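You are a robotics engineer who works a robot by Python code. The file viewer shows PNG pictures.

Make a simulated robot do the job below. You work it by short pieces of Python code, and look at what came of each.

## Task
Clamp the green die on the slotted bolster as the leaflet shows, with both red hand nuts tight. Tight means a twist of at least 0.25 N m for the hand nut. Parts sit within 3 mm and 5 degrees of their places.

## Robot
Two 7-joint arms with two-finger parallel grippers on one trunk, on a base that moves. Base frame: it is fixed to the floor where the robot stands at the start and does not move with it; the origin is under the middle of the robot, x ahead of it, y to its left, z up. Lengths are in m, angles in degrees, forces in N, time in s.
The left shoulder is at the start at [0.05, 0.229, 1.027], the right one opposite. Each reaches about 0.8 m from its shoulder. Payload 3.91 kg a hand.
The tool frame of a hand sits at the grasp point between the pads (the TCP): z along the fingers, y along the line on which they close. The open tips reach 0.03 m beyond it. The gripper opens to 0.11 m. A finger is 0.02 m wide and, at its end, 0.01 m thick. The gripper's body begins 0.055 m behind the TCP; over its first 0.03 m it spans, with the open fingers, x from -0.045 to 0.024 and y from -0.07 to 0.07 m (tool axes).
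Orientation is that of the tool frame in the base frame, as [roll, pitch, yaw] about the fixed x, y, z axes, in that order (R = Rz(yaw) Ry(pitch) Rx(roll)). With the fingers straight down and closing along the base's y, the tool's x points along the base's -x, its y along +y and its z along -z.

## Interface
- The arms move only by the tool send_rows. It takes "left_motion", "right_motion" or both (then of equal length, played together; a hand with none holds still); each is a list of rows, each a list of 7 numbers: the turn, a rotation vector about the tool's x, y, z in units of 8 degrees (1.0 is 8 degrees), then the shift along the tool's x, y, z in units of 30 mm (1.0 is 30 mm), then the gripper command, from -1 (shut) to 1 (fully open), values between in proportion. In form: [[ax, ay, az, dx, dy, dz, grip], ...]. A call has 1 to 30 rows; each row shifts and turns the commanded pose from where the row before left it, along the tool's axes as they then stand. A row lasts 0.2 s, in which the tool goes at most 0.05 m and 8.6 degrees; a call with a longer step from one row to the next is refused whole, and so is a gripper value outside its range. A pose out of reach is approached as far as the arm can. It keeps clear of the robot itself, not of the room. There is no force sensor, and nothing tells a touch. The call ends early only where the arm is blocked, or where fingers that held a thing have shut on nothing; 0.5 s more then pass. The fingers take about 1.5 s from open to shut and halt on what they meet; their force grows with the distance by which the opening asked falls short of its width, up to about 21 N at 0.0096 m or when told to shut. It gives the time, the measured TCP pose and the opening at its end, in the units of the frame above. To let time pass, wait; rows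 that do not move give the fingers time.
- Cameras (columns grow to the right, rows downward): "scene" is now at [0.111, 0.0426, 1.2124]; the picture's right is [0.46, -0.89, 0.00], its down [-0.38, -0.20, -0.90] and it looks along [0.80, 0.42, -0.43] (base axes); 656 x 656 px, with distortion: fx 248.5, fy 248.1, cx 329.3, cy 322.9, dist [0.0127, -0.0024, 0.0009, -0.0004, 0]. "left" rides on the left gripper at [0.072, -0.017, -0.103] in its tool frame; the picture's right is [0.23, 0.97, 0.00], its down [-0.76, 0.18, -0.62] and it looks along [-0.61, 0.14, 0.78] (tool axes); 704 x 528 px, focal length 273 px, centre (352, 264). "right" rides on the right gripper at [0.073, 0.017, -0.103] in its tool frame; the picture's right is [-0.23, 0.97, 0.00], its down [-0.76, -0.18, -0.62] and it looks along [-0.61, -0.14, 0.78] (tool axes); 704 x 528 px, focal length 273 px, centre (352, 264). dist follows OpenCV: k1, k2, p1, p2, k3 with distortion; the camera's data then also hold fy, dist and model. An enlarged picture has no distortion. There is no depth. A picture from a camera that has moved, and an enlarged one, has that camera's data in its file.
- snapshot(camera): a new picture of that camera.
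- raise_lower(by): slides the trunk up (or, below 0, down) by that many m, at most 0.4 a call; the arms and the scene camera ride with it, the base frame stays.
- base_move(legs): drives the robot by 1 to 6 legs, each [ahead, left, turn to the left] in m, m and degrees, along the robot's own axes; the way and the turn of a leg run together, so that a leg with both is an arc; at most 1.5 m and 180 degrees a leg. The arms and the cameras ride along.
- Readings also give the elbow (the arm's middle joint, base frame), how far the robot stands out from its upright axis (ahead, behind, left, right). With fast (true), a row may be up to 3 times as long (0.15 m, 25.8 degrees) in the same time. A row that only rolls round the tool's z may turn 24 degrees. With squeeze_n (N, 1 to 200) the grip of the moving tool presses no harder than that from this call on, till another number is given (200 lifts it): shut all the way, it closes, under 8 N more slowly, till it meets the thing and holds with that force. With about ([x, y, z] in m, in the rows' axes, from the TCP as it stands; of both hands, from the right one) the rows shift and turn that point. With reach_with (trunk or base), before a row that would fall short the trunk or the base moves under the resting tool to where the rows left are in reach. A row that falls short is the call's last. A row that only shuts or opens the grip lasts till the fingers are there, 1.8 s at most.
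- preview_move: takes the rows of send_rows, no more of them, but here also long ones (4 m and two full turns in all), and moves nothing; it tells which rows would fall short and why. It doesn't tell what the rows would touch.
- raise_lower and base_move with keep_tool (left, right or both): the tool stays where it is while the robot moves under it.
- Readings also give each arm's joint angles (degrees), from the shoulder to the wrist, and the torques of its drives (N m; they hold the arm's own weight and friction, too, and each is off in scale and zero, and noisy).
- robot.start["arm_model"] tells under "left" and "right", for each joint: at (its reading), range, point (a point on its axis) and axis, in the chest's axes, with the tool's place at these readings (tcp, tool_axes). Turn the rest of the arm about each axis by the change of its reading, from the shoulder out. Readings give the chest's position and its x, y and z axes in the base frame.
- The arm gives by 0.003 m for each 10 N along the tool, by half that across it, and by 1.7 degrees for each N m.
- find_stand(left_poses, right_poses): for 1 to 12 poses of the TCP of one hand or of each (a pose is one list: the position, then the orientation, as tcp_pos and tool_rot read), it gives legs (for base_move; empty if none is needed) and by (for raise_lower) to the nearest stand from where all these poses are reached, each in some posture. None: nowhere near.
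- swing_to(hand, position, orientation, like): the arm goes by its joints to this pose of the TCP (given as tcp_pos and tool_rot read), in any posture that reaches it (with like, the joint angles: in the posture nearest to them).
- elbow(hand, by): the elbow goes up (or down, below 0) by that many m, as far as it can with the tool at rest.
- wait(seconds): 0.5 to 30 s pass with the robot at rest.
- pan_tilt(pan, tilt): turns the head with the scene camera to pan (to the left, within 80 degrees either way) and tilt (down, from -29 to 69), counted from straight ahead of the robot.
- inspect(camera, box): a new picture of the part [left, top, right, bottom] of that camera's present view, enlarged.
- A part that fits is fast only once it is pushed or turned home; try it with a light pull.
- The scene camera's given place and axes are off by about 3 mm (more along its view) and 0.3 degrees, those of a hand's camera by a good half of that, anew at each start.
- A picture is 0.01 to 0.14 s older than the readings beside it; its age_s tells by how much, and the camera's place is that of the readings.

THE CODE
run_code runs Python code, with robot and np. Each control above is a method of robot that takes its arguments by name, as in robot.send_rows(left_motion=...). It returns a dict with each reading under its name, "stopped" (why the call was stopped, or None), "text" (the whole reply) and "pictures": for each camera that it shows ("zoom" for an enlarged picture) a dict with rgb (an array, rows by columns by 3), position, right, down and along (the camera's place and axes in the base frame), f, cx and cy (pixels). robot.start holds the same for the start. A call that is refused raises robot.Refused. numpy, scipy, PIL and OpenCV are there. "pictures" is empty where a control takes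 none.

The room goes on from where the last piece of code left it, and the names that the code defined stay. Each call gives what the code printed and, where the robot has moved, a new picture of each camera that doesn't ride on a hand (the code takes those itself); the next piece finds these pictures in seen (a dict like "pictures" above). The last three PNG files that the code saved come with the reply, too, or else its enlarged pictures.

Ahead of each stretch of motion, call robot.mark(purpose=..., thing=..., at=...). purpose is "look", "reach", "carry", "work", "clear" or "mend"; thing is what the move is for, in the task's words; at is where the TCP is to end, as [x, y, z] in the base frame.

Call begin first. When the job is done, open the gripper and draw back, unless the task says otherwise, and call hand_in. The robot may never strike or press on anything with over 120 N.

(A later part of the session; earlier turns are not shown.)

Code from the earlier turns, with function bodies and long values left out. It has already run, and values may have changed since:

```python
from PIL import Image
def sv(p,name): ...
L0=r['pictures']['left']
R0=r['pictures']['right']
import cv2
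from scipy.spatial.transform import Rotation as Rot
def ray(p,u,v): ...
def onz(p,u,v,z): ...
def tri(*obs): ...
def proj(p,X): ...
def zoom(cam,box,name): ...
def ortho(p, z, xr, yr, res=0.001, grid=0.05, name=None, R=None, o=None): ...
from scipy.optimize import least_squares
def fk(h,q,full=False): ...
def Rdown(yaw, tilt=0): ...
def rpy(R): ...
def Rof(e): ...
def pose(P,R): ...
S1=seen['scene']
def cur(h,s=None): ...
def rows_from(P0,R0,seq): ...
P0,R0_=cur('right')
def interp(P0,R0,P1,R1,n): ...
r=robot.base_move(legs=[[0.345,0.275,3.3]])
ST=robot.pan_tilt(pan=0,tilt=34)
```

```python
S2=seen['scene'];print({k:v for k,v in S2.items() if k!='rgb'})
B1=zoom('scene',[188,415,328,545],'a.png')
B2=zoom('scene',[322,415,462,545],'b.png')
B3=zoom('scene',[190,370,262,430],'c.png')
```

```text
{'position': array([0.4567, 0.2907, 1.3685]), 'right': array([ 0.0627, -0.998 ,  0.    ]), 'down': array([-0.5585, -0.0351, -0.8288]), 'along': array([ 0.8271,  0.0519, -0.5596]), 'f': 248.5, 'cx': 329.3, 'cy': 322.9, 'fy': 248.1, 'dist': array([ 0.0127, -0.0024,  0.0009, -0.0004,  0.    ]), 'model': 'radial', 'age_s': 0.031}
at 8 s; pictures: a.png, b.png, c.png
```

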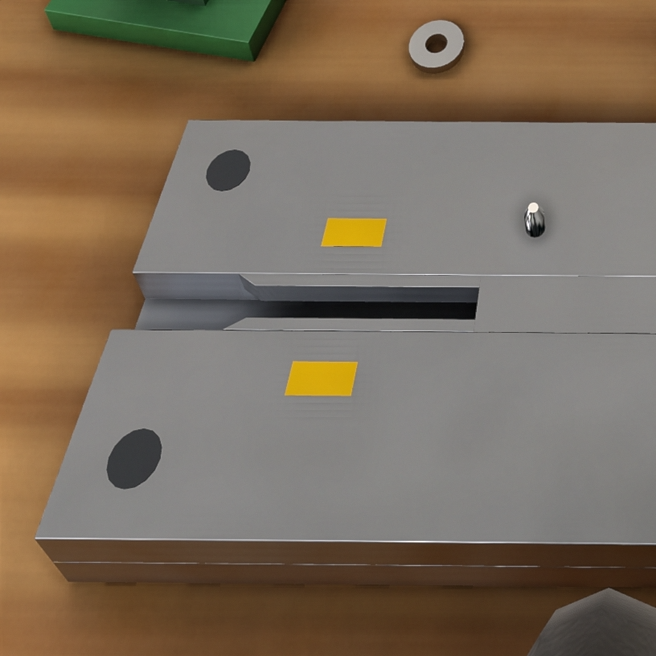

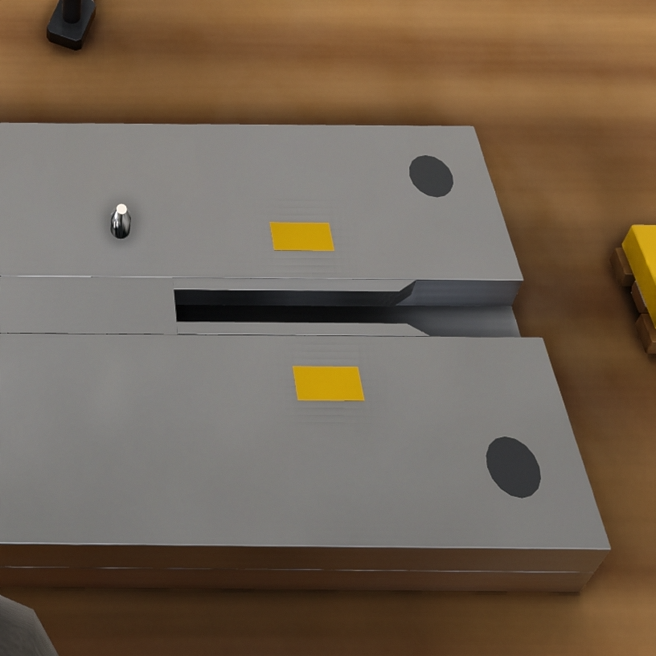

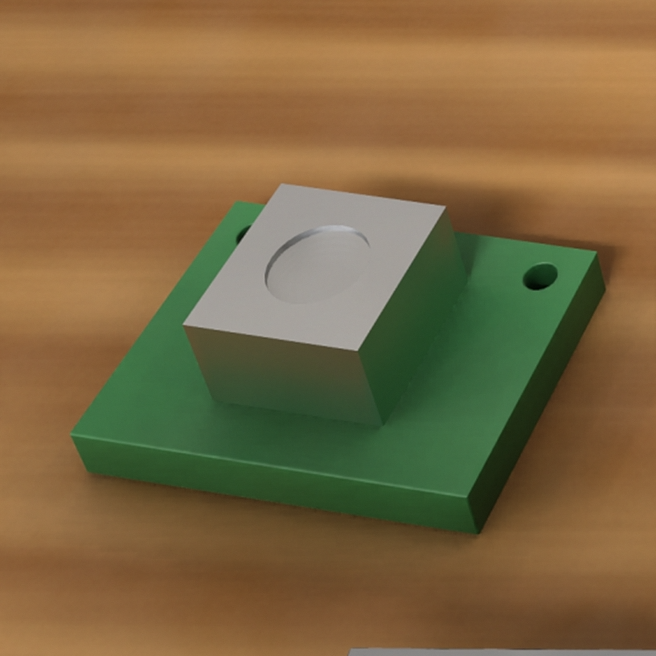

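```python
def snap(c,name=None):
    p=robot.snapshot(camera=c)['pictures'][c]
    if name: sv(p,name)
    return p
L2=snap('left','d.png');R2=snap('right','e.png')
ZT=zoom('scene',[440,343,500,393],'f.png')
```

```text
at 8 s; pictures: d.png, e.png, f.png
```

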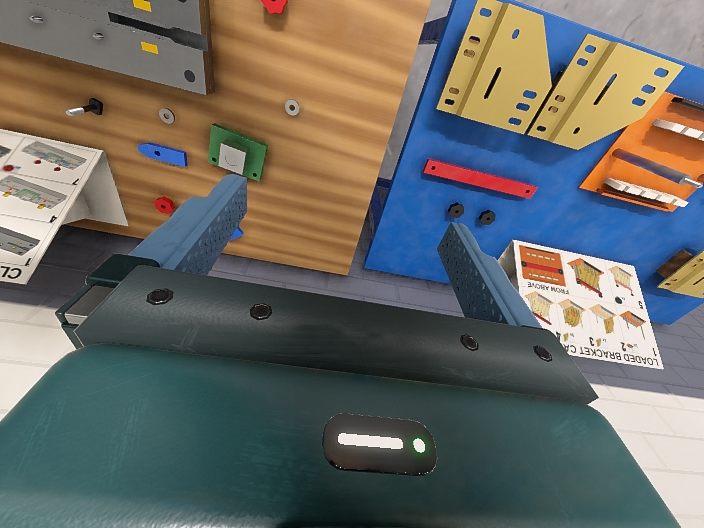

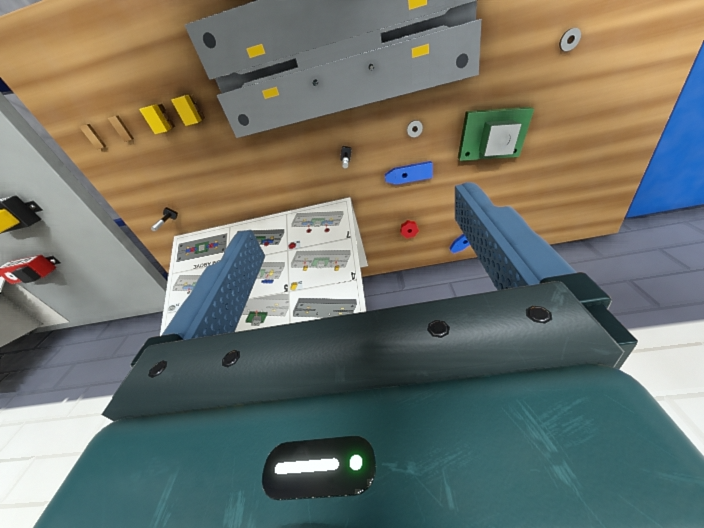

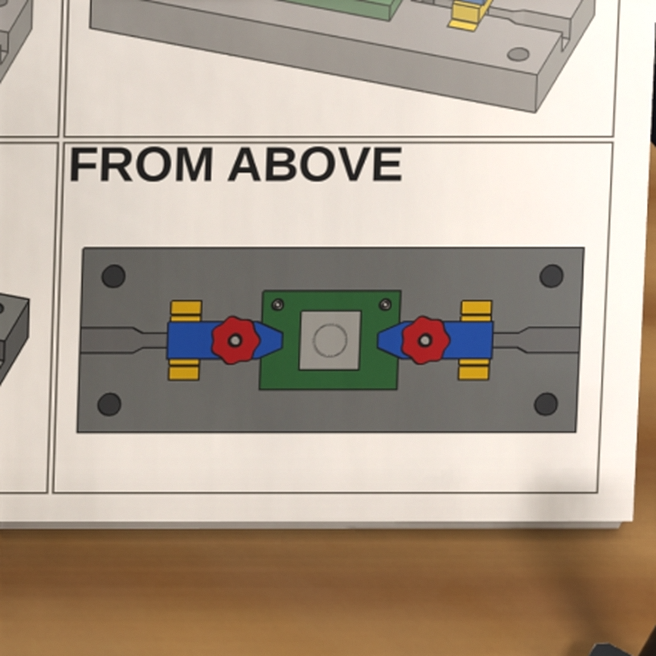

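```python
H=cv2.getPerspectiveTransform(np.float32([[83.5,247.5],[584,247],[576,432.5],[77,432]]),np.float32([[75,200],[75,-200],[-75,-200],[-75,200]]))
for n,uv in dict(boltL=(235.5,340.5),boltR=(425,340.5),pinL=(278,304.5),pinR=(385,304.5),dieBL=(262.5,290.5),dieFR=(397.5,389.5),blkBL=(301,310.5),blkFR=(359,370),heelL=(167,340),heelR=(493,340),noseL=(283,340),noseR=(378,340),heelLB=(168,321.5),heelLF=(167,359.5),markBL=(186.5,307.5),markFL=(184,373),markBR=(476.5,307.5),markFR=(473.5,373),dotBL=(113.5,276),dotFR=(546,404),dotFL=(109,404),dotBR=(551.5,276),blkLB=(171,316.5),nutL=(211.5,340)).items():
    print(n,cv2.perspectiveTransform(np.float32([[uv]]),H)[0,0].round(1))
def Rz(a): return Rot.from_euler('z',a,degrees=True).as_matrix()
c=[onz(B1,36,539,.89),onz(B1,189,120,.89),onz(B2,474,126,.89),onz(B2,610,549,.89)]
print(np.array(c),np.linalg.norm(c[0]-c[3]),np.linalg.norm(c[1]-c[2]),np.linalg.norm(c[0]-c[1]))
BO=np.mean(c,0);d=c[0]+c[1]-c[2]-c[3];BY=np.degrees(np.arctan2(-d[0],d[1]));print(BO,BY)
def W(x,y=None,z=None):
    v=np.array(x if y is None else [x,y,z],float);return BO+v@Rz(BY).T
def Bf(P): return (np.array(P)-BO)@Rz(BY)
for n,(p,u,v) in dict(dBL=(B1,228,170),dFL=(B1,134,458),mBL=(B1,354,232),mFL=(B1,321,379),slotLb=(B1,479,287),slotLf=(B1,475,319),wideLb=(B1,134,272),wideLf=(B1,111,329),tapLb=(B1,239,274),tapLb2=(B1,252,286),tapLf=(B1,222,330),tapLf2=(B1,245,318),dBR=(B2,431,176),dFR=(B2,513,467),mBR=(B2,302,236),mFR=(B2,328,383),slotRb=(B2,175,289),slotRf=(B2,177,321)).items(): print(n,Bf(onz(p,u,v,.89)))
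```

```text
boltL [-0.5 75.3]
boltR [ -0.5 -76.4]
pinL [28.7 42.3]
pinR [ 28.7 -43.3]
dieBL [40.  55.1]
dieFR [-40.2 -56. ]
blkBL [23.8 23.7]
blkFR [-24.4 -24.6]
heelL [ -0.1 130.2]
heelR [  -0.1 -130.7]
noseL [-0.1 37.2]
noseR [ -0.1 -38.8]
heelLB [ 14.9 130. ]
heelLF [-15.9 129.7]
markBL [ 26.3 115.6]
markFL [-26.9 115.6]
markBR [  26.2 -116.4]
markFR [ -26.8 -116.2]
dotBL [ 51.9 175.1]
dotFR [ -51.9 -175.1]
dotFL [-52.2 175. ]
dotBR [  51.6 -175.1]
blkLB [ 19.  127.7]
nutL [-0.1 94.5]
[[0.5902 0.5074 0.89  ]
 [0.7394 0.5159 0.89  ]
 [0.7615 0.1174 0.89  ]
 [0.6123 0.1096 0.89  ]] 0.3984826750441549 0.3991420689338773 0.1494214417353241
[0.6759 0.3126 0.89  ] 3.183094802909125
dBL [0.0522 0.1753 0.    ]
dFL [-0.0516  0.1755  0.    ]
mBL [0.0268 0.1163 0.    ]
mFL [-0.0264  0.1164  0.    ]
slotLb [0.006  0.0629 0.    ]
slotLf [-0.0056  0.0629  0.    ]
wideLb [0.0107 0.1992 0.    ]
wideLf [-0.0101  0.2     0.    ]
tapLb [0.0102 0.1577 0.    ]
tapLb2 [0.0058 0.1513 0.    ]
tapLf [-0.0101  0.1579  0.    ]
tapLf2 [-0.0058  0.1505 -0.    ]
dBR [ 0.0521 -0.1747  0.    ]
dFR [-0.0519 -0.1747  0.    ]
mBR [ 0.0268 -0.1159  0.    ]
mFR [-0.0262 -0.1157  0.    ]
slotRb [ 0.0061 -0.0628  0.    ]
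slotRf [-0.0055 -0.0625  0.    ]
at 8 s; pictures: none, as the robot has not moved
```

```python
FEAT={('d',sx,sy):np.array([sx*.052,sy*.175,0]) for sx in(1,-1) for sy in(1,-1)}
FEAT.update({('m',sx,sy):np.array([sx*.0265,sy*.116,0]) for sx in(1,-1) for sy in(1,-1)})
def zat(cam,p,X,half,name=None):
    # enlarged picture centred on world point X, half-size in m
    u,v=proj(p,X);Hh,Ww=p['rgb'].shape[:2]
    pts=proj(p,np.array(X)+half*np.array([[1,0,0],[-1,0,0],[0,1,0],[0,-1,0],[0,0,.7],[0,0,-.7]]))
    s=max(np.abs(pts-[u,v]).max(),12)
    return zoom(cam,[max(0,u-s),max(0,v-s),min(Ww,u+s),min(Hh,v+s)],name)
def blob(p,X,kind,half=0.022,res=0.0001):
    Xb=Bf(X)
    im=ortho(p,Xb[2],(Xb[0]-half,Xb[0]+half),(Xb[1]-half,Xb[1]+half),res,0,None,Rz(BY),BO).astype(float)
    im=cv2.GaussianBlur(im,(0,0),1.5)
    if kind=='m': s=im[...,0]-im[...,2]; th=(np.percentile(s,97)+0)/2; m=s>max(th,40)
    else:
        s=im.mean(-1);v=s[s>3]
        if len(v)<100: return None,0
        m=(s<(np.percentile(v,5)+np.percentile(v,60))/2)
    n,lab,st,ce=cv2.connectedComponentsWithStats(m.astype(np.uint8))
    best=None;A={'m':24*11,'d':np.pi*81}[kind]
    for i in range(1,n):
        a=st[i,4]*(res*1000)**2
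        if abs(a/A-1)<0.09: best=(i,a)
    if best is None: return None,[round(st[i,4]*(res*1000)**2) for i in range(1,n) if st[i,4]>3000]
    j,i=ce[best[0]]
    return W(Xb[0]+half-i*res,Xb[1]+half-j*res,Xb[2]),best[1]
OBS=[];VID=[0]
def collect(cam,verbose=True):
    p=snap(cam);Hh,Ww=p['rgb'].shape[:2];VID[0]+=1;out=[]
    for k,Xb in FEAT.items():
        X=W(Xb)
        if (X-p['position'])@p['along']<0.02: continue
        u,v=proj(p,X)
        if not(3<u<Ww-3 and 3<v<Hh-3): continue
        z=zat(cam,p,X,0.028)
        Q,a=blob(z,X,k[0])
        if Q is not None:
            uv=proj(z,Q);o=dict(cam=cam,vid=VID[0],k=k,p={a:b for a,b in z.items() if a!='rgb'},uv=uv);OBS.append(o);out.append(o)
            if verbose: print(cam,k,((Bf(Q)-Xb)*1000).round(2),round(a))
        elif verbose>1: print(cam,k,'none',a)
    return out
for c_ in('scene','left','right'): collect(c_,2)
```

```text
scene ('d', 1, 1) [0.31 0.25 0.  ] 255
scene ('d', 1, -1) [0.2  0.28 0.  ] 256
scene ('d', -1, 1) [0.44 0.42 0.  ] 255
scene ('d', -1, -1) [0.26 0.19 0.  ] 255
scene ('m', 1, 1) [0.31 0.32 0.  ] 268
scene ('m', 1, -1) [0.25 0.31 0.  ] 269
scene ('m', -1, 1) [0.39 0.4  0.  ] 268
scene ('m', -1, -1) [0.3 0.3 0. ] 267
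left ('d', 1, 1) [ 1.88 -4.64  0.  ] 252
left ('m', 1, 1) [ 2.   -4.58  0.  ] 268
left ('m', -1, 1) [ 2.5  -4.02  0.  ] 246
right ('d', 1, 1) [ 4.92 -4.82  0.  ] 254
right ('d', 1, -1) [ 5.86 -5.75  0.  ] 254
right ('d', -1, -1) [ 5.53 -6.11  0.  ] 254
right ('m', 1, 1) [ 5.   -5.02  0.  ] 268
right ('m', 1, -1) [ 5.6  -5.65  0.  ] 268
right ('m', -1, -1) [ 5.48 -5.8   0.  ] 268
at 8 s; pictures: 067_zoom.png, 068_zoom.png, 069_zoom.png
```

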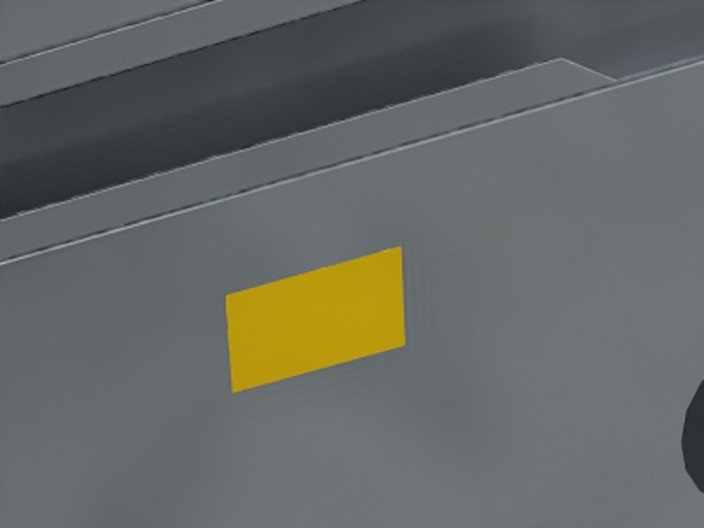

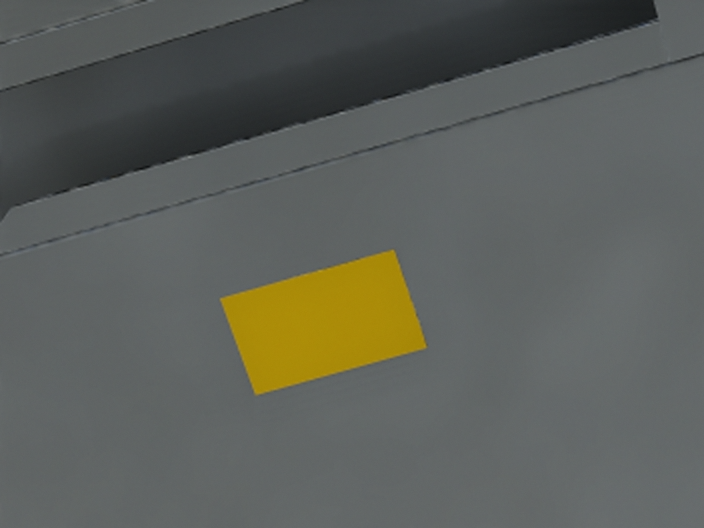

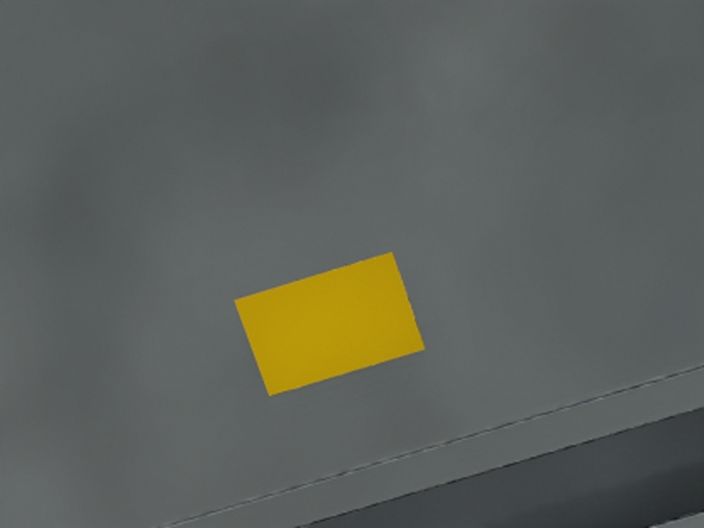

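```python
def camtool(h):
    r=robot.snapshot(camera=h);p=r['pictures'][h];P,R=cur(h)
    return R.T@(p['position']-P),R.T@np.array([p['right'],p['down'],p['along']]).T
print(camtool('left'),camtool('right'))
def draw(p,pts=(),segs=(),name=None,col=(255,0,255)):
    im=np.ascontiguousarray(np.asarray(p['rgb']).astype(np.uint8)).copy()
    for X in pts:
        u,v=proj(p,X);cv2.circle(im,(int(u*16),int(v*16)),40,col,1,cv2.LINE_AA,4)
    for s in segs:
        uv=(proj(p,np.array(s))*16).astype(np.int32);cv2.polylines(im,[uv],False,col,1,cv2.LINE_AA,4)
    if name: Image.fromarray(im).save(name)
    return im
P,R=cur('left')
fs=[[P+R@np.array(v) for v in([.01,s*.055,-.03],[.01,s*.055,.03],[-.01,s*.055,.03],[-.01,s*.055,-.03])] for s in(1,-1)]
F1=zoom('left',[150,165,280,285],None);draw(F1,segs=fs,name='a.png')
F2=zoom('left',[420,212,550,332],None);draw(F2,segs=fs,name='b.png')
P,R=cur('right')
fs=[[P+R@np.array(v) for v in([.01,s*.055,-.03],[.01,s*.055,.03],[-.01,s*.055,.03],[-.01,s*.055,-.03])] for s in(1,-1)]
F3=zoom('scene',[240,130,400,280],None);draw(F3,segs=fs,name='c.png')
```

```text
(array([ 0.0724, -0.0168, -0.1024]), array([[ 0.2274, -0.7609, -0.6078],
       [ 0.9738,  0.1777,  0.1418],
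       [ 0.0001, -0.624 ,  0.7814]])) (array([ 0.0728,  0.0156, -0.1044]), array([[-0.2274, -0.7629, -0.6052],
       [ 0.9738, -0.1797, -0.1395],
       [-0.0023, -0.6211,  0.7838]]))
at 8 s; pictures: a.png, b.png, c.png
```

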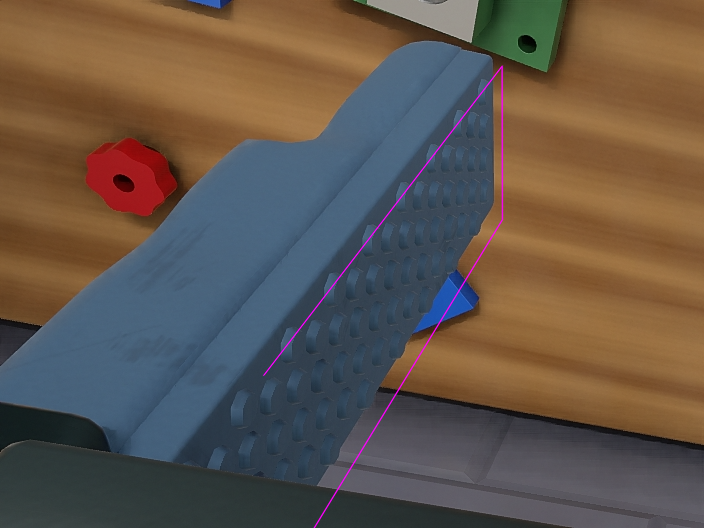

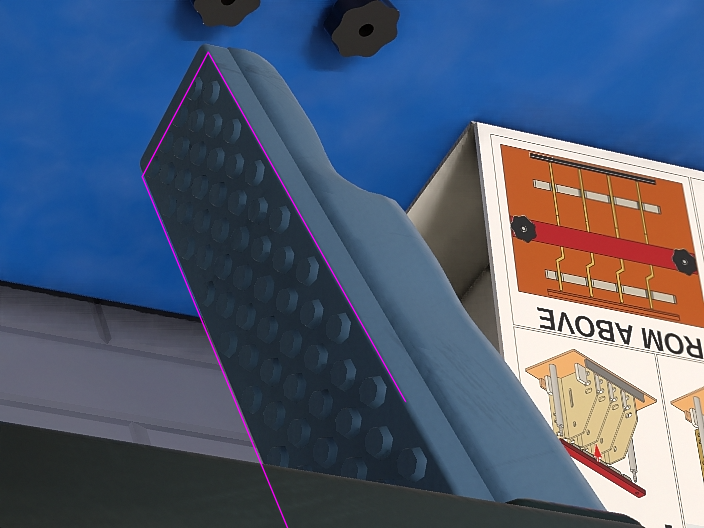

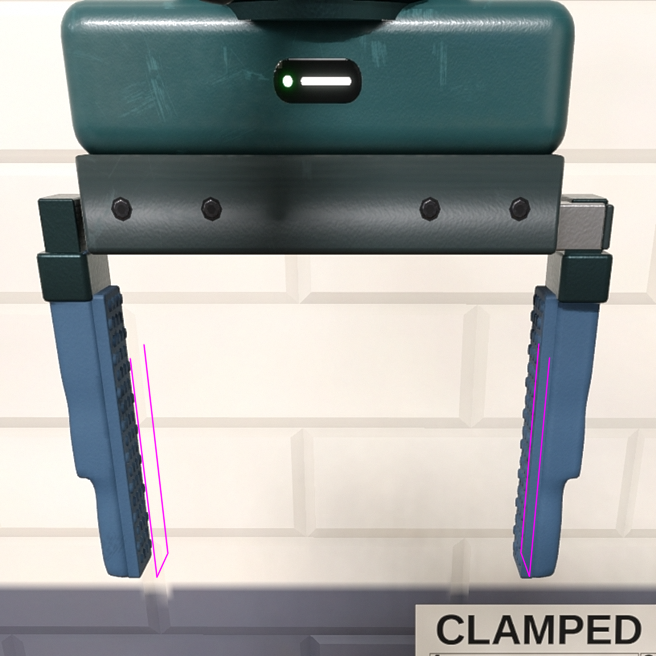

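```python
print(L0['position'],L2['position'],R0['position'],R2['position'])
print(np.linalg.norm(L0['position']-R0['position']),np.linalg.norm(L2['position']-R2['position']))
for p in (L0,L2,R0,R2): print([list(p[k]) for k in('position','right','down','along')])
P,R=cur('right')
fs=[[P+R@np.array(v) for v in([.01,s*.055,-.03],[.01,s*.055,.03],[-.01,s*.055,.03],[-.01,s*.055,-.03])] for s in(1,-1)]
F3=zoom('right',[150,220,280,340],'a.png')
F4=zoom('right',[435,172,565,292],'b.png')
print(robot.snapshot(camera='left').keys())
```

```text
[0.2903 0.4431 1.2887] [0.6023 0.7432 1.4589] [0.344  0.023  1.2208] [0.6803 0.3275 1.3915]
0.4289266953688007 0.42829108092511103
[[np.float64(0.2903), np.float64(0.4431), np.float64(1.2887)], [np.float64(-0.2252), np.float64(0.9743), np.float64(-0.0008)], [np.float64(0.7624), np.float64(0.1767), np.float64(0.6224)], [np.float64(0.6066), np.float64(0.1396), np.float64(-0.7827)]]
[[np.float64(0.6023), np.float64(0.7432), np.float64(1.4589)], [np.float64(-0.2864), np.float64(0.9581), np.float64(-0.0014)], [np.float64(0.7496), np.float64(0.225), np.float64(0.6224)], [np.float64(0.5967), np.float64(0.1772), np.float64(-0.7827)]]
[[np.float64(0.344), np.float64(0.023), np.float64(1.2208)], [np.float64(0.2282), np.float64(0.9737), np.float64(-0.0014)], [np.float64(0.7608), np.float64(-0.1774), np.float64(0.6243)], [np.float64(0.6076), np.float64(-0.1436), np.float64(-0.7811)]]
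[[np.float64(0.6803), np.float64(0.3275), np.float64(1.3915)], [np.float64(0.1658), np.float64(0.9862), np.float64(0.001)], [np.float64(0.7715), np.float64(-0.1304), np.float64(0.6227)], [np.float64(0.6142), np.float64(-0.1025), np.float64(-0.7825)]]
dict_keys(['stopped', 'text', 'taken', 'pictures'])
at 8 s; pictures: a.png, b.png
```

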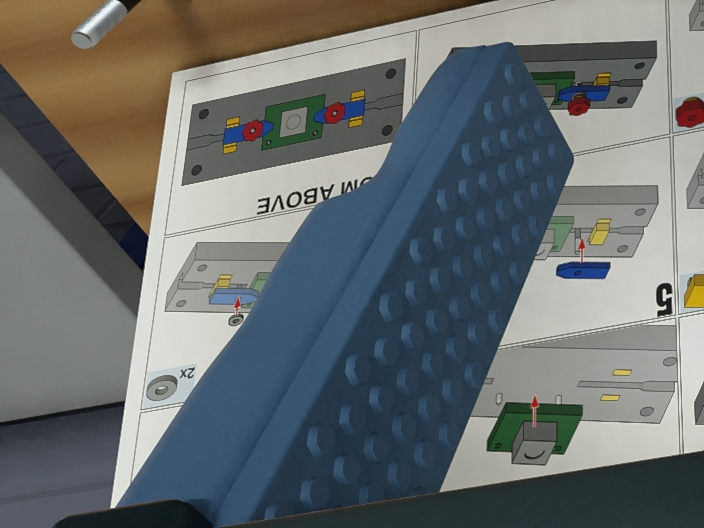

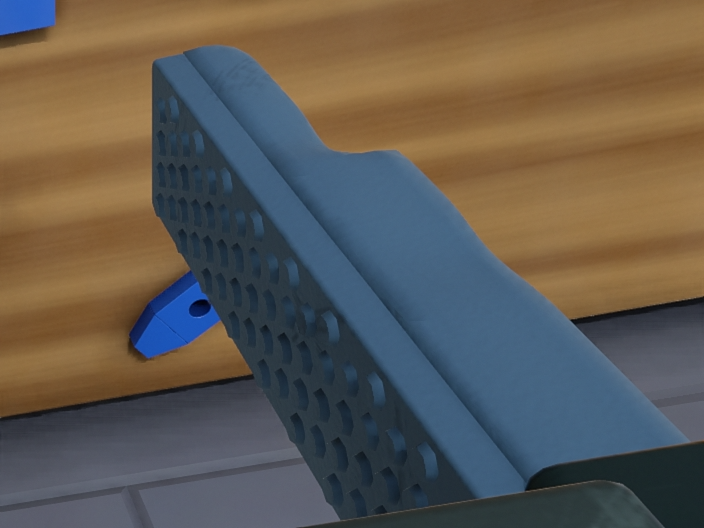

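```python
def Mnom(h):
    s=1 if h=='left' else -1;a=np.radians(13.12)*s;b=np.radians(38.52)
    rt=np.array([np.sin(a),np.cos(a),0]);inw=np.array([-np.cos(a),np.sin(a),0])
    al=inw*np.sin(b)+np.array([0,0,np.cos(b)]);dn=np.cross(al,rt)
    return np.array([.0725,-.0169*s,-.1028]),np.array([rt,dn,al]).T
def cR(p):
    M=np.array([p['right'],p['down'],p['along']],float).T;U,_,Vt=np.linalg.svd(M);return U@Vt
def setpose(p,t,R):
    q=dict(p);q['position']=t;q['right'],q['down'],q['along']=R.T;return q
def rv(v): return cv2.Rodrigues(np.array(v,float))[0]
def adj(p,e):
    R=cR(p);return setpose(p,np.array(p['position'])+R@e[:3],R@rv(e[3:6]))
FO={'left':[(F1,(492,57),(1,-1)),(F1,(494,206),(-1,-1)),(F2,(205,44),(1,1)),(F2,(139,164),(-1,1))],
    'right':[(F3,(511,43),(1,-1)),(F3,(574,158),(-1,-1)),(F4,(153,61),(1,1)),(F4,(153,207),(-1,1))]}
SC={'left':(L2,[(160,297),(261,311),(469,342),(543,353)]),'right':(R2,[(157,369),(231,358),(438,328),(539,314)])}
def fres(E,g):
    out=[]
    for h in('left','right'):
        t,R=Mnom(h)
        for p,uv,(sx,sy) in FO[h]:
            q=adj(setpose(p,t,R),E[h]);out+=list((proj(q,[sx*g[0],sy*g[1],g[2]])-uv)/1.5)
        p,us=SC[h];q=adj(setpose(p,t,R),E[h])
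        for uv,y in zip(us,(-g[5],-g[6],g[6],g[5])): out+=list((proj(q,[g[3],y,g[4]])-uv)/0.7)
    out+=[(g[0]-.0098)/.0005,(g[1]-.056)/.0004,(g[2]-.0297)/.0003,(g[3]-.025)/.01,(g[4]+.066)/.01]
    return out
G0=np.array([.0098,.056,.0297,.025,-.066,.055,.03])
def BA(show=True):
    global E,BO,BY,VE,G
    vids=sorted({o['vid'] for o in OBS});ix={v:i for i,v in enumerate(vids)}
    def un(x):
        return x[:4],{'scene':x[4:10],'left':x[10:16],'right':x[16:22]},x[22:29],x[29:].reshape(-1,6)
    def f(x):
        b,E,g,V=un(x);Rb=rv([0,0,b[3]]);out=[]
        for o in OBS:
            q=adj(o['p'],E[o['cam']]+V[ix[o['vid']]]);X=b[:3]+Rb@FEAT[o['k']]
            d=(X-q['position'])@q['along']
            out+=list((proj(q,X)-o['uv'])/q['f']*d/0.00012)
        out+=fres(E,g)
        out+=list(E['scene']/[.003,.003,.005,.005,.005,.005])
        for h in('left','right'): out+=list(E[h]/[.0018,.0018,.003,.003,.003,.003])
        out+=list((V/[.0005,.0005,.0005,.0015,.0015,.0015]).ravel())
        return np.array(out)
    x0=np.r_[BO,np.radians(BY),np.zeros(18),G0,np.zeros(6*len(vids))]
    s=least_squares(f,x0,x_scale=0.001,loss='soft_l1',f_scale=2,max_nfev=15)
    b,E,G,V=un(s.x);BO=b[:3].copy();BY=np.degrees(b[3]);VE={v:V[i] for v,i in ix.items()}
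    if show:
        sd=np.sqrt(np.diag(np.linalg.inv(s.jac.T@s.jac)))
        print('B',BO,BY,'sd',sd[:4]*1000);print({k:(v*1000).round(1) for k,v in E.items()},G)
        print('res',np.abs(s.fun[:2*len(OBS)]).max().round(1),np.sqrt(np.mean(s.fun[:2*len(OBS)]**2)).round(2),'fing',np.abs(fres(E,G)).max().round(1));print((V[-4:]*1000).round(1))
OBS=[o for o in OBS if not(o['cam']=='left' and o['k']==('m',-1,1))]
BA()
CV={'scene':1,'left':2,'right':3}
def cal(cam,p): return adj(p,E[cam]+(VE[CV[cam]] if CV.get(cam) in VE else 0))
def look(cam,X,half,name=None):
    p=cal(cam,snap(cam));return cal(cam,zat(cam,p,X,half,name))
DS=look('scene',[.83,.552,.88],.075,'a.png');DL=look('left',[.83,.552,.88],.075,'b.png');DR=look('right',[.83,.552,.88],.075,'c.png')
```

```text
B [0.6771 0.3105 0.8911] 3.2116107800119793 sd [1.1485 0.8555 1.2003 1.793 ]
{'scene': array([ 1.1, -0.7, -0.1,  0.4,  0.2, -0.6]), 'left': array([ 0.2,  1.6, -2.4, -0.4,  1. ,  1. ]), 'right': array([ 0.7, -2.4, -2.4,  0.5, -0.5,  1.2])} [ 0.0098  0.0565  0.0303  0.0208 -0.0626  0.0488  0.0265]
res 1.4 0.54 fing 3.5
[[ 0.7 -0.3 -0.   0.3  0.2 -0.6]
 [ 1.2 -0.5  0.3  0.1  0.9  0.8]
 [ 0.9 -1.  -0.   0.6 -0.1  1.3]]
at 8 s; pictures: a.png, b.png, c.png
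```

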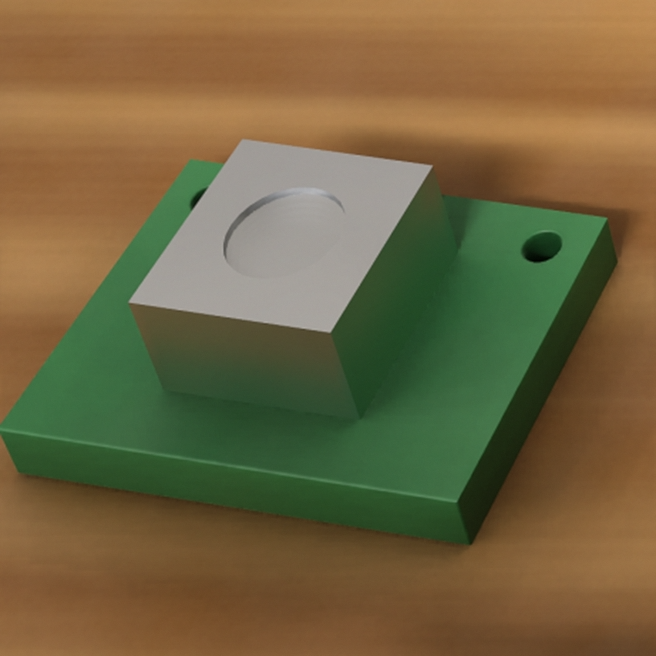

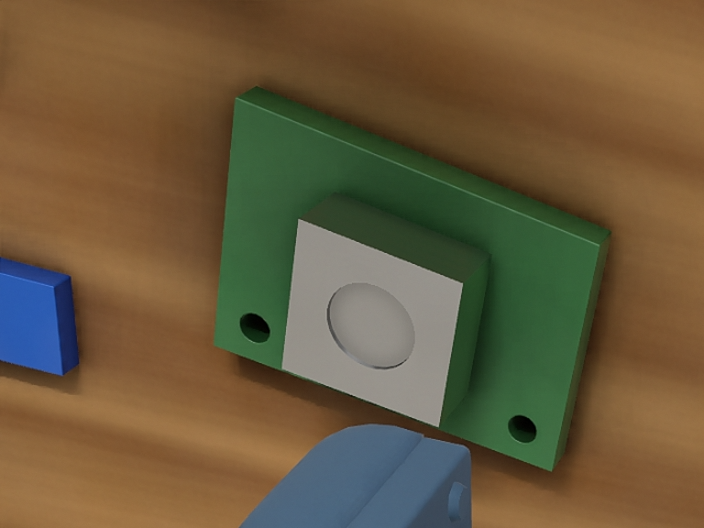

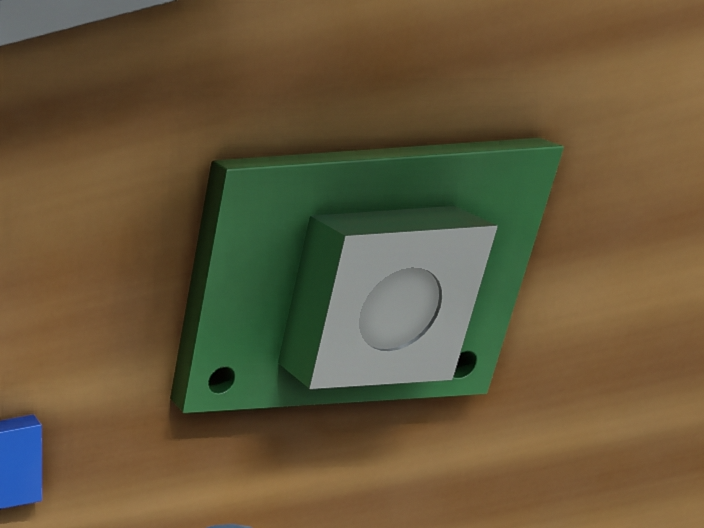

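```python
D={}
for n,(a,b,c) in dict(tFL=((129,301),(462,282),(497,226)),tFR=((331,332),(299,220),(345,236)),tBR=((433,166),(283,370),(310,388)),tBL=((243,139),(439,426),(453,380)),
   pFL=((-1,429),(600,244),(564,147)),pFR=((457,503),(236,97),(227,168)),pBR=((607,217),(215,346),(184,413)),pBL=((191,159),(553,471),(489,393)),hR=((542,246),(255,327),(222,380)),bFR=((471,544),(257,87),(213,160))).items():
    X,e=tri((DS,*a),(DL,*b),(DR,*c));D[n]=X;print(n,X,e)
D['hL']=onz(DL,522,429,D['hR'][2])
dc=np.mean([D[k] for k in('pFL','pFR','pBR','pBL')],0);d=D['pFL']+D['pBL']-D['pFR']-D['pBR'];dyaw=np.degrees(np.arctan2(-d[0],d[1]));print(dc,dyaw)
for n in D: print(n,((D[n]-dc)@Rz(dyaw)*1000).round(1))
AS=look('scene',[.826,.29,.885],.05,'a.png');AL=look('left',[.826,.29,.885],.05,'b.png');AR=look('right',[.826,.29,.885],.05,'c.png')
```

```text
tFL [0.8206 0.5889 0.8969] [0.0002, 0.0004, 0.0003]
tFR [0.8159 0.5415 0.8963] [0.0001, 0.0001, 0.0001]
tBR [0.8636 0.5366 0.8959] [0.0002, 0.0001, 0.0002]
tBL [0.8684 0.5842 0.8964] [0.0004, 0.0005, 0.0006]
pFL [0.8083 0.6215 0.8662] [0.0004, 0.0004, 0.0006]
pFR [0.7964 0.5126 0.8661] [0.0002, 0.0001, 0.0002]
pBR [0.876  0.5044 0.8661] [0.0002, 0.0002, 0.0003]
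pBL [0.8874 0.6134 0.8661] [0.0006, 0.0003, 0.0007]
hR [0.866  0.517  0.8664] [0.0002, 0.0004, 0.0003]
bFR [0.7966 0.5128 0.8508] [0.0004, 0.0001, 0.0003]
[0.842  0.563  0.8661] -6.085029635399703
tFL [-24.1  23.5  30.7]
tFR [-23.7 -24.1  30.2]
tBR [ 24.2 -23.9  29.8]
tBL [24.  23.9 30.3]
pFL [-39.8  54.6   0.1]
pFR [-40.1 -55.   -0. ]
pBR [ 40.1 -54.6  -0.1]
pBL [39.8 55.   0. ]
hR [ 28.8 -43.1   0.3]
bFR [-39.8 -54.7 -15.3]
hL [28.7 42.7  0.3]
at 8 s; pictures: a.png, b.png, c.png
```

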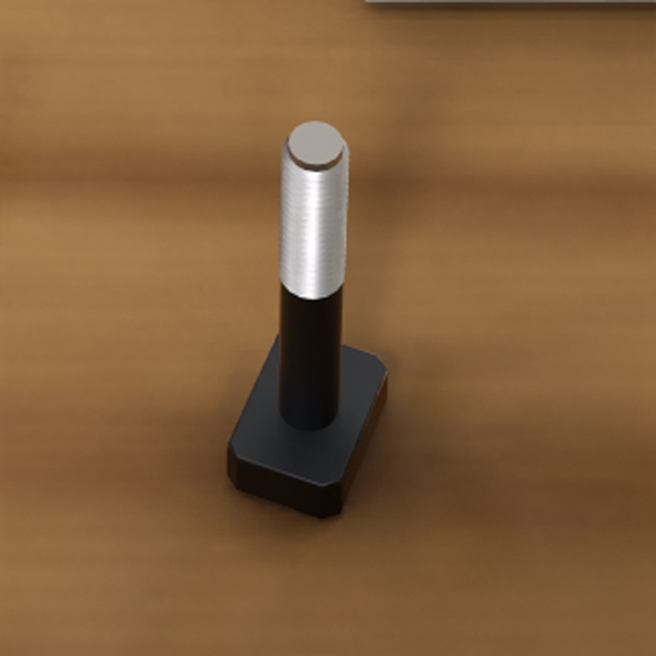

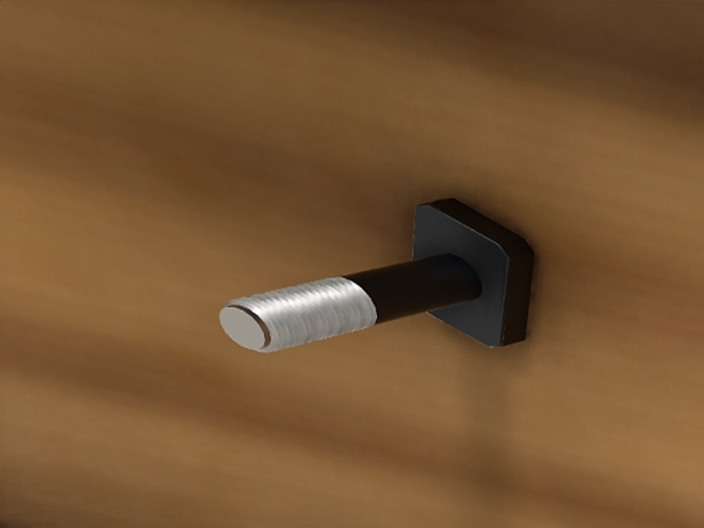

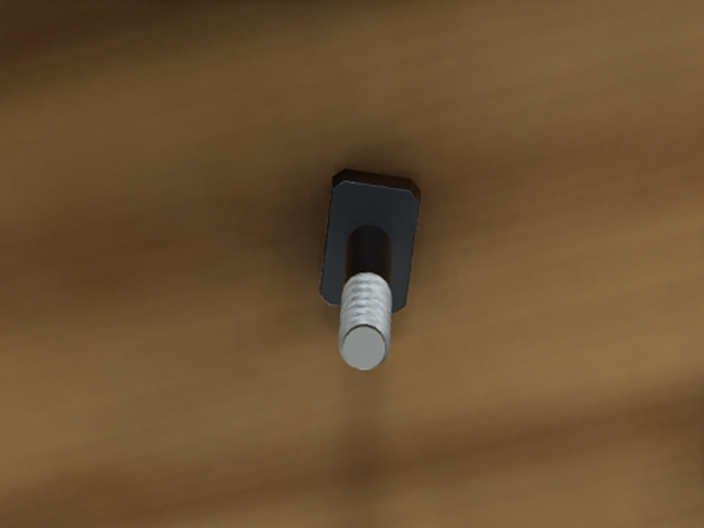

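```python
TZ=0.851
b1top,e=tri((AS,315,143),(AL,242,327),(AR,364,348));print(b1top,e)
print(tri((AS,324,487),(AL,422,205),(AR,345,181)))
def top(p,X,half,name,grid=0.005,gain=1):
    # rectified top view around X (base axes), labels relative in mm
    res=2*half/700
    im=ortho(p,0,(-half,half),(-half,half),res,0,None,np.eye(3),np.array(X));im=np.clip(im.astype(float)*gain,0,255).astype(np.uint8)
    ov=im.copy()
    for g in np.arange(-np.floor(half/grid)*grid,half,grid):
        i=int(round((half-g)/res));c=(255,0,255) if abs(g)<1e-6 else (0,255,255)
        cv2.line(ov,(0,i),(700,i),c,1);cv2.line(ov,(i,0),(i,700),c,1)
        for m in(im,ov): cv2.putText(m,'%d'%round(g*1000),(0,i-2),0,.38,(255,255,255),1);cv2.putText(m,'%d'%round(g*1000),(i+1,10),0,.38,(255,255,255),1)
    im=cv2.addWeighted(im,.72,ov,.28,0)
    if name: Image.fromarray(im).save(name)
    return im
top(AR,[b1top[0],b1top[1],TZ+.009],.02,'a.png',gain=2)
A2S=look('scene',[.895,-.115,.885],.05,'b.png');A2R=look('right',[.895,-.115,.885],.05,'c.png')
```

```text
[0.8314 0.2929 0.9201] [0.0002, 0.0003, 0.0002]
(array([0.8169, 0.29  , 0.8594]), [0.0004, 0.0003, 0.0004])
at 8 s; pictures: a.png, b.png, c.png
```

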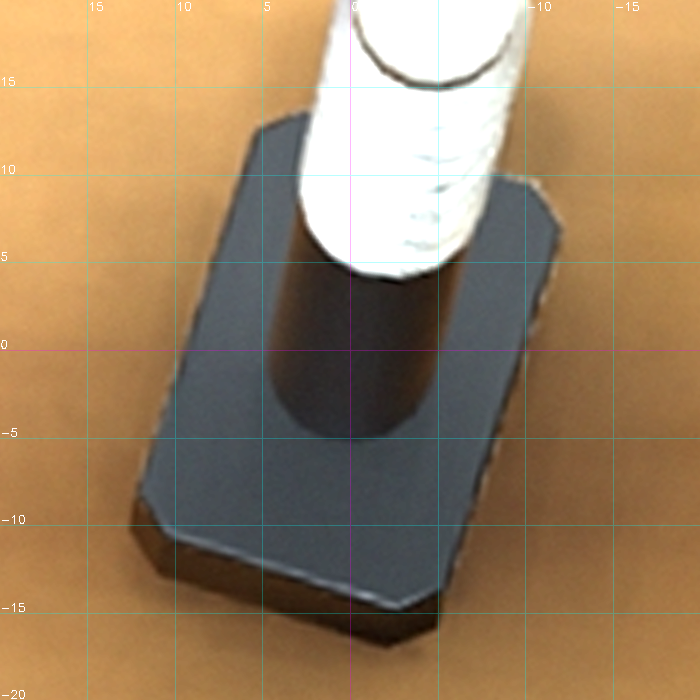

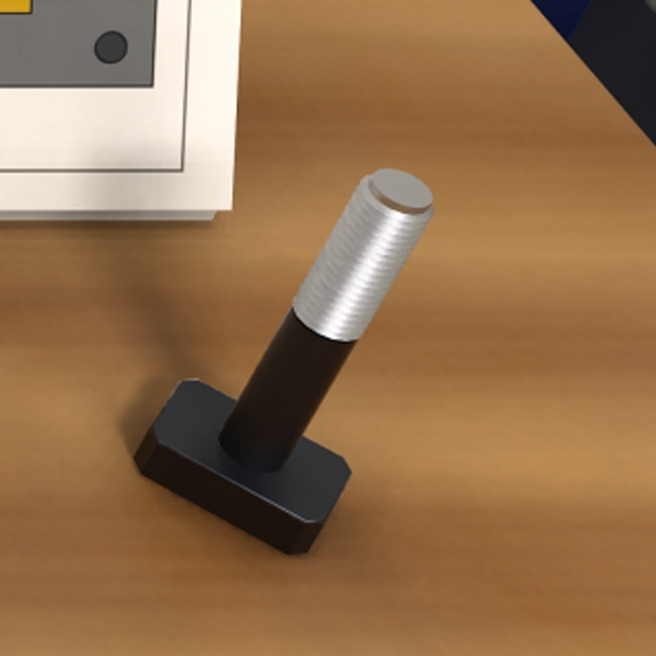

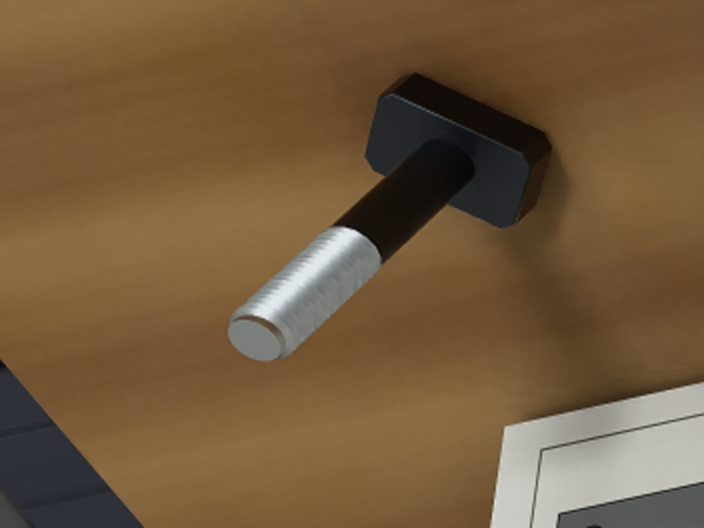

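```python
PS=look('scene',W(.029,.043,.005),.02,'d.png');PL=look('left',W(.029,.043,.005),.02,'e.png');SL=look('left',W(0,.18,-.01),.04,'f.png')
```

```text
at 8 s; pictures: d.png, e.png, f.png
```

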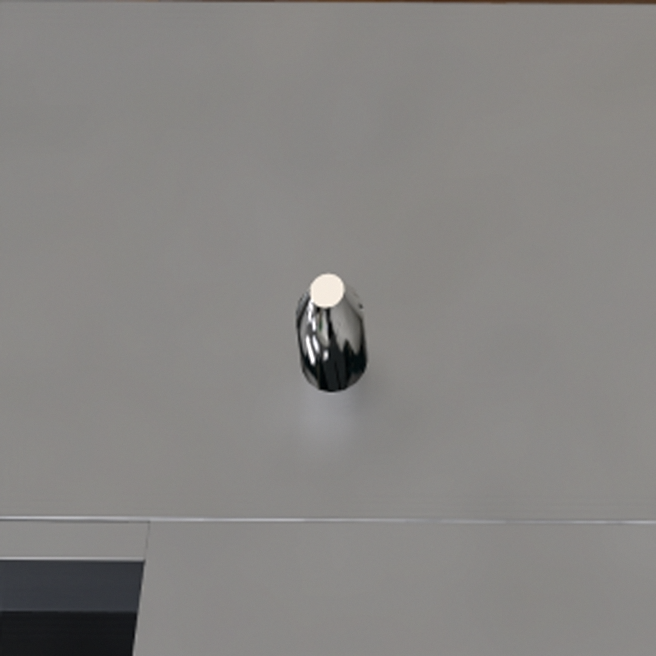

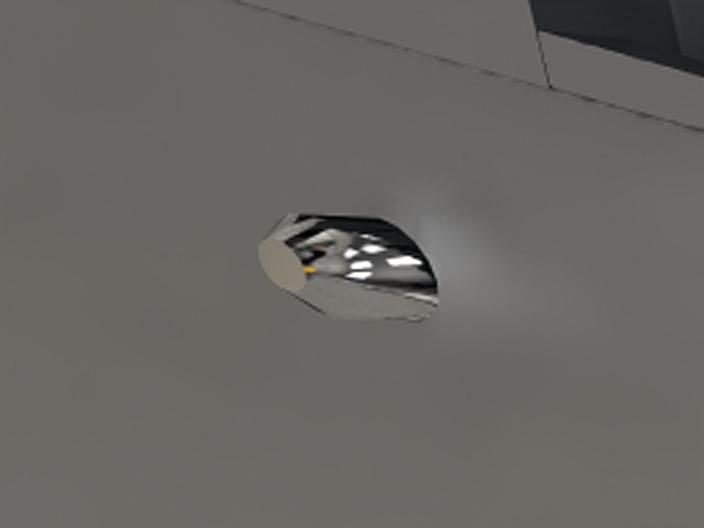

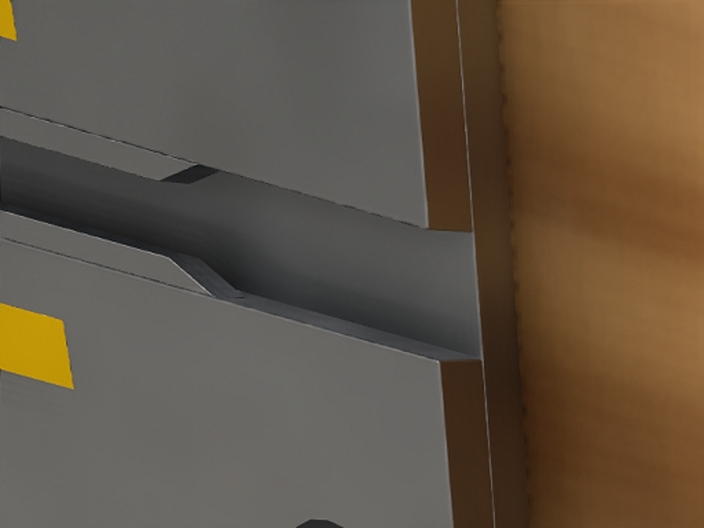

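```python
def zof(p,u,v,XY):
    o,d=ray(p,u,v);t=((np.array(XY[:2])-o[:2])@d[:2])/(d[:2]@d[:2]);return o+t*d
print('pin',Bf(tri((PS,327,290),(PL,282,265))[0]))
a=onz(SL,427,228,BO[2]);print(Bf(a),Bf(zof(SL,472,233,a)))
a=onz(SL,440,361,BO[2]);print(Bf(a),Bf(zof(SL,483,360,a)))
a=onz(SL,161,180,BO[2]);print(Bf(a),Bf(zof(SL,190,184,a)))
a=onz(SL,214,296,BO[2]);print(Bf(a),Bf(zof(SL,244,297,a)))
b2top,e=tri((A2S,401,188),(A2R,256,339));print(b2top,e)
for p,a,b in((A2S,(156,430),(307,522)),(A2R,(392,94),(524,154)),(AR,(333,188),(320,292)),(AR,(420,200),(407,305)),(AS,(341,483),(388,372))):
    d=onz(p,*a,TZ+.009)-onz(p,*b,TZ+.009);print(np.degrees(np.arctan2(d[1],d[0])),np.linalg.norm(d))
KS=look('scene',[.72,.01,.865],.06,'a.png');KR=look('right',[.72,.01,.865],.06,'b.png');T2S=look('scene',[1.06,.52,.86],.06,'c.png')
```

```text
pin [0.0291 0.043  0.0145]
[-0.0104  0.1997  0.    ] [-0.0102  0.1997 -0.0208]
[0.0104 0.2001 0.    ] [ 0.0104  0.2001 -0.0208]
[-0.006   0.1508  0.    ] [-0.0058  0.1508 -0.0107]
[0.0101 0.1579 0.    ] [ 0.0101  0.1579 -0.0119]
[ 0.8906 -0.1087  0.9206] [0.0005, 0.0005]
42.13826628386445 0.023118984788943277
-132.20458263425368 0.022211886474287897
161.570179379982 0.02141348342061962
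162.90629294170938 0.02168314008650704
161.6175465416782 0.021582849462485582
at 8 s; pictures: a.png, b.png, c.png
```

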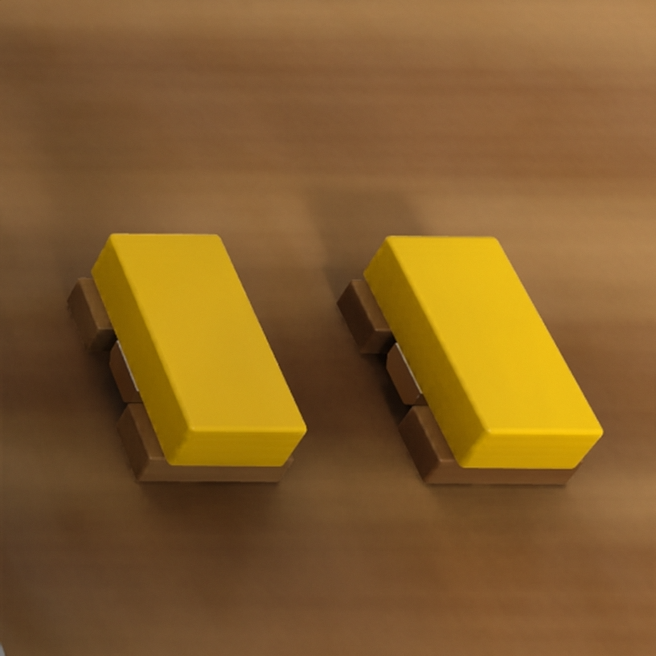

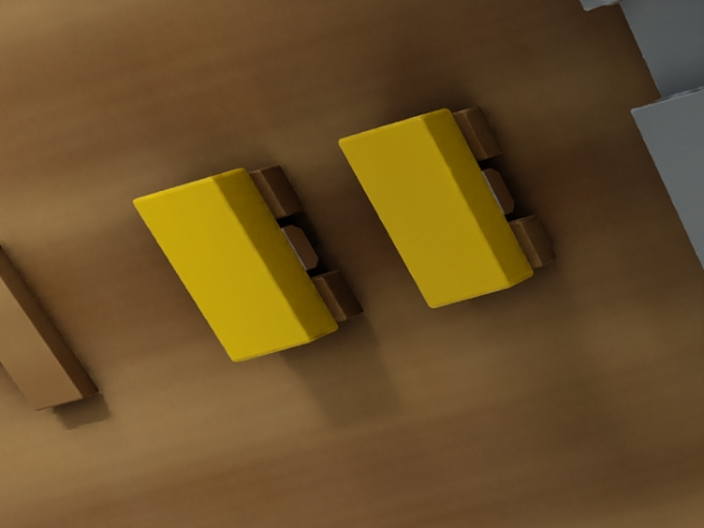

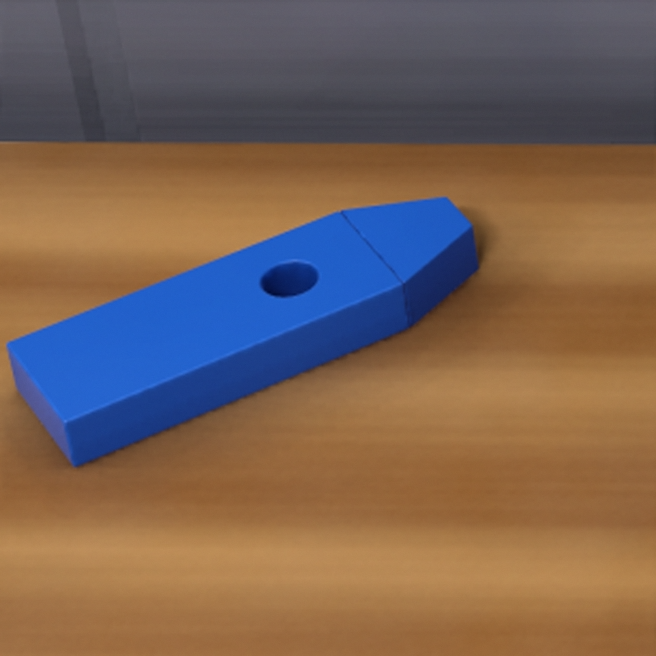

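```python
for n,a,b in(('k1FL',(189,431),(423,117)),('k1FR',(307,431),(338,141)),('k1BR',(218,234),(431,308)),('k2FL',(486,434),(212,177)),('k2FR',(604,434),(133,200)),('k2BR',(497,237),(233,362)),('k1FLbot',(169,465),(449,108))):
    X,e=tri((KS,*a),(KR,*b));print(n,X,Bf(X),e)
a=onz(T2S,75,467,TZ);print(a,zof(T2S,66,423,a))
for n,uv in dict(h1=(7,345),h2=(66,423),s1=(341,211),s2=(404,283),n1=(448,197),n2=(473,225),hole=(289,278),hl=(260,280),hr=(319,276)).items(): print(n,onz(T2S,*uv,TZ+.012))
T1S=look('scene',[.885,.41,.86],.06,'a.png');T1L=look('left',[.885,.41,.86],.06,'b.png');T1R=look('right',[.885,.41,.86],.06,'c.png')
```

```text
k1FL [0.692  0.0525 0.8751] [ 0.0004 -0.2584 -0.016 ] [0.0002, 0.0002]
k1FR [0.6931 0.0289 0.8759] [ 0.0002 -0.282  -0.0152] [0.0001, 0.0001]
k1BR [0.7326 0.0314 0.8764] [ 0.0398 -0.2817 -0.0147] [0.0002, 0.0002]
k2FL [ 0.695  -0.0075  0.8757] [ 0.0001 -0.3184 -0.0154] [0.0, 0.0]
k2FR [ 0.6963 -0.0309  0.8759] [ 0.0001 -0.342  -0.0152] [0.0003, 0.0003]
k2BR [ 0.7359 -0.029   0.8761] [ 0.0397 -0.3423 -0.015 ] [0.0003, 0.0003]
k1FLbot [0.6917 0.0525 0.8609] [ 0.0001 -0.2584 -0.0302] [0.0002, 0.0002]
[1.0244 0.5627 0.851 ] [1.0244 0.5625 0.8622]
h1 [1.0457 0.5812 0.863 ]
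h2 [1.0236 0.5621 0.863 ]
s1 [1.0923 0.5266 0.863 ]
s2 [1.0699 0.5077 0.863 ]
n1 [1.0984 0.5056 0.863 ]
n2 [1.0895 0.4983 0.863 ]
hole [1.07   0.5313 0.863 ]
hl [1.069 0.537 0.863]
hr [1.071  0.5254 0.863 ]
at 8 s; pictures: a.png, b.png, c.png
```

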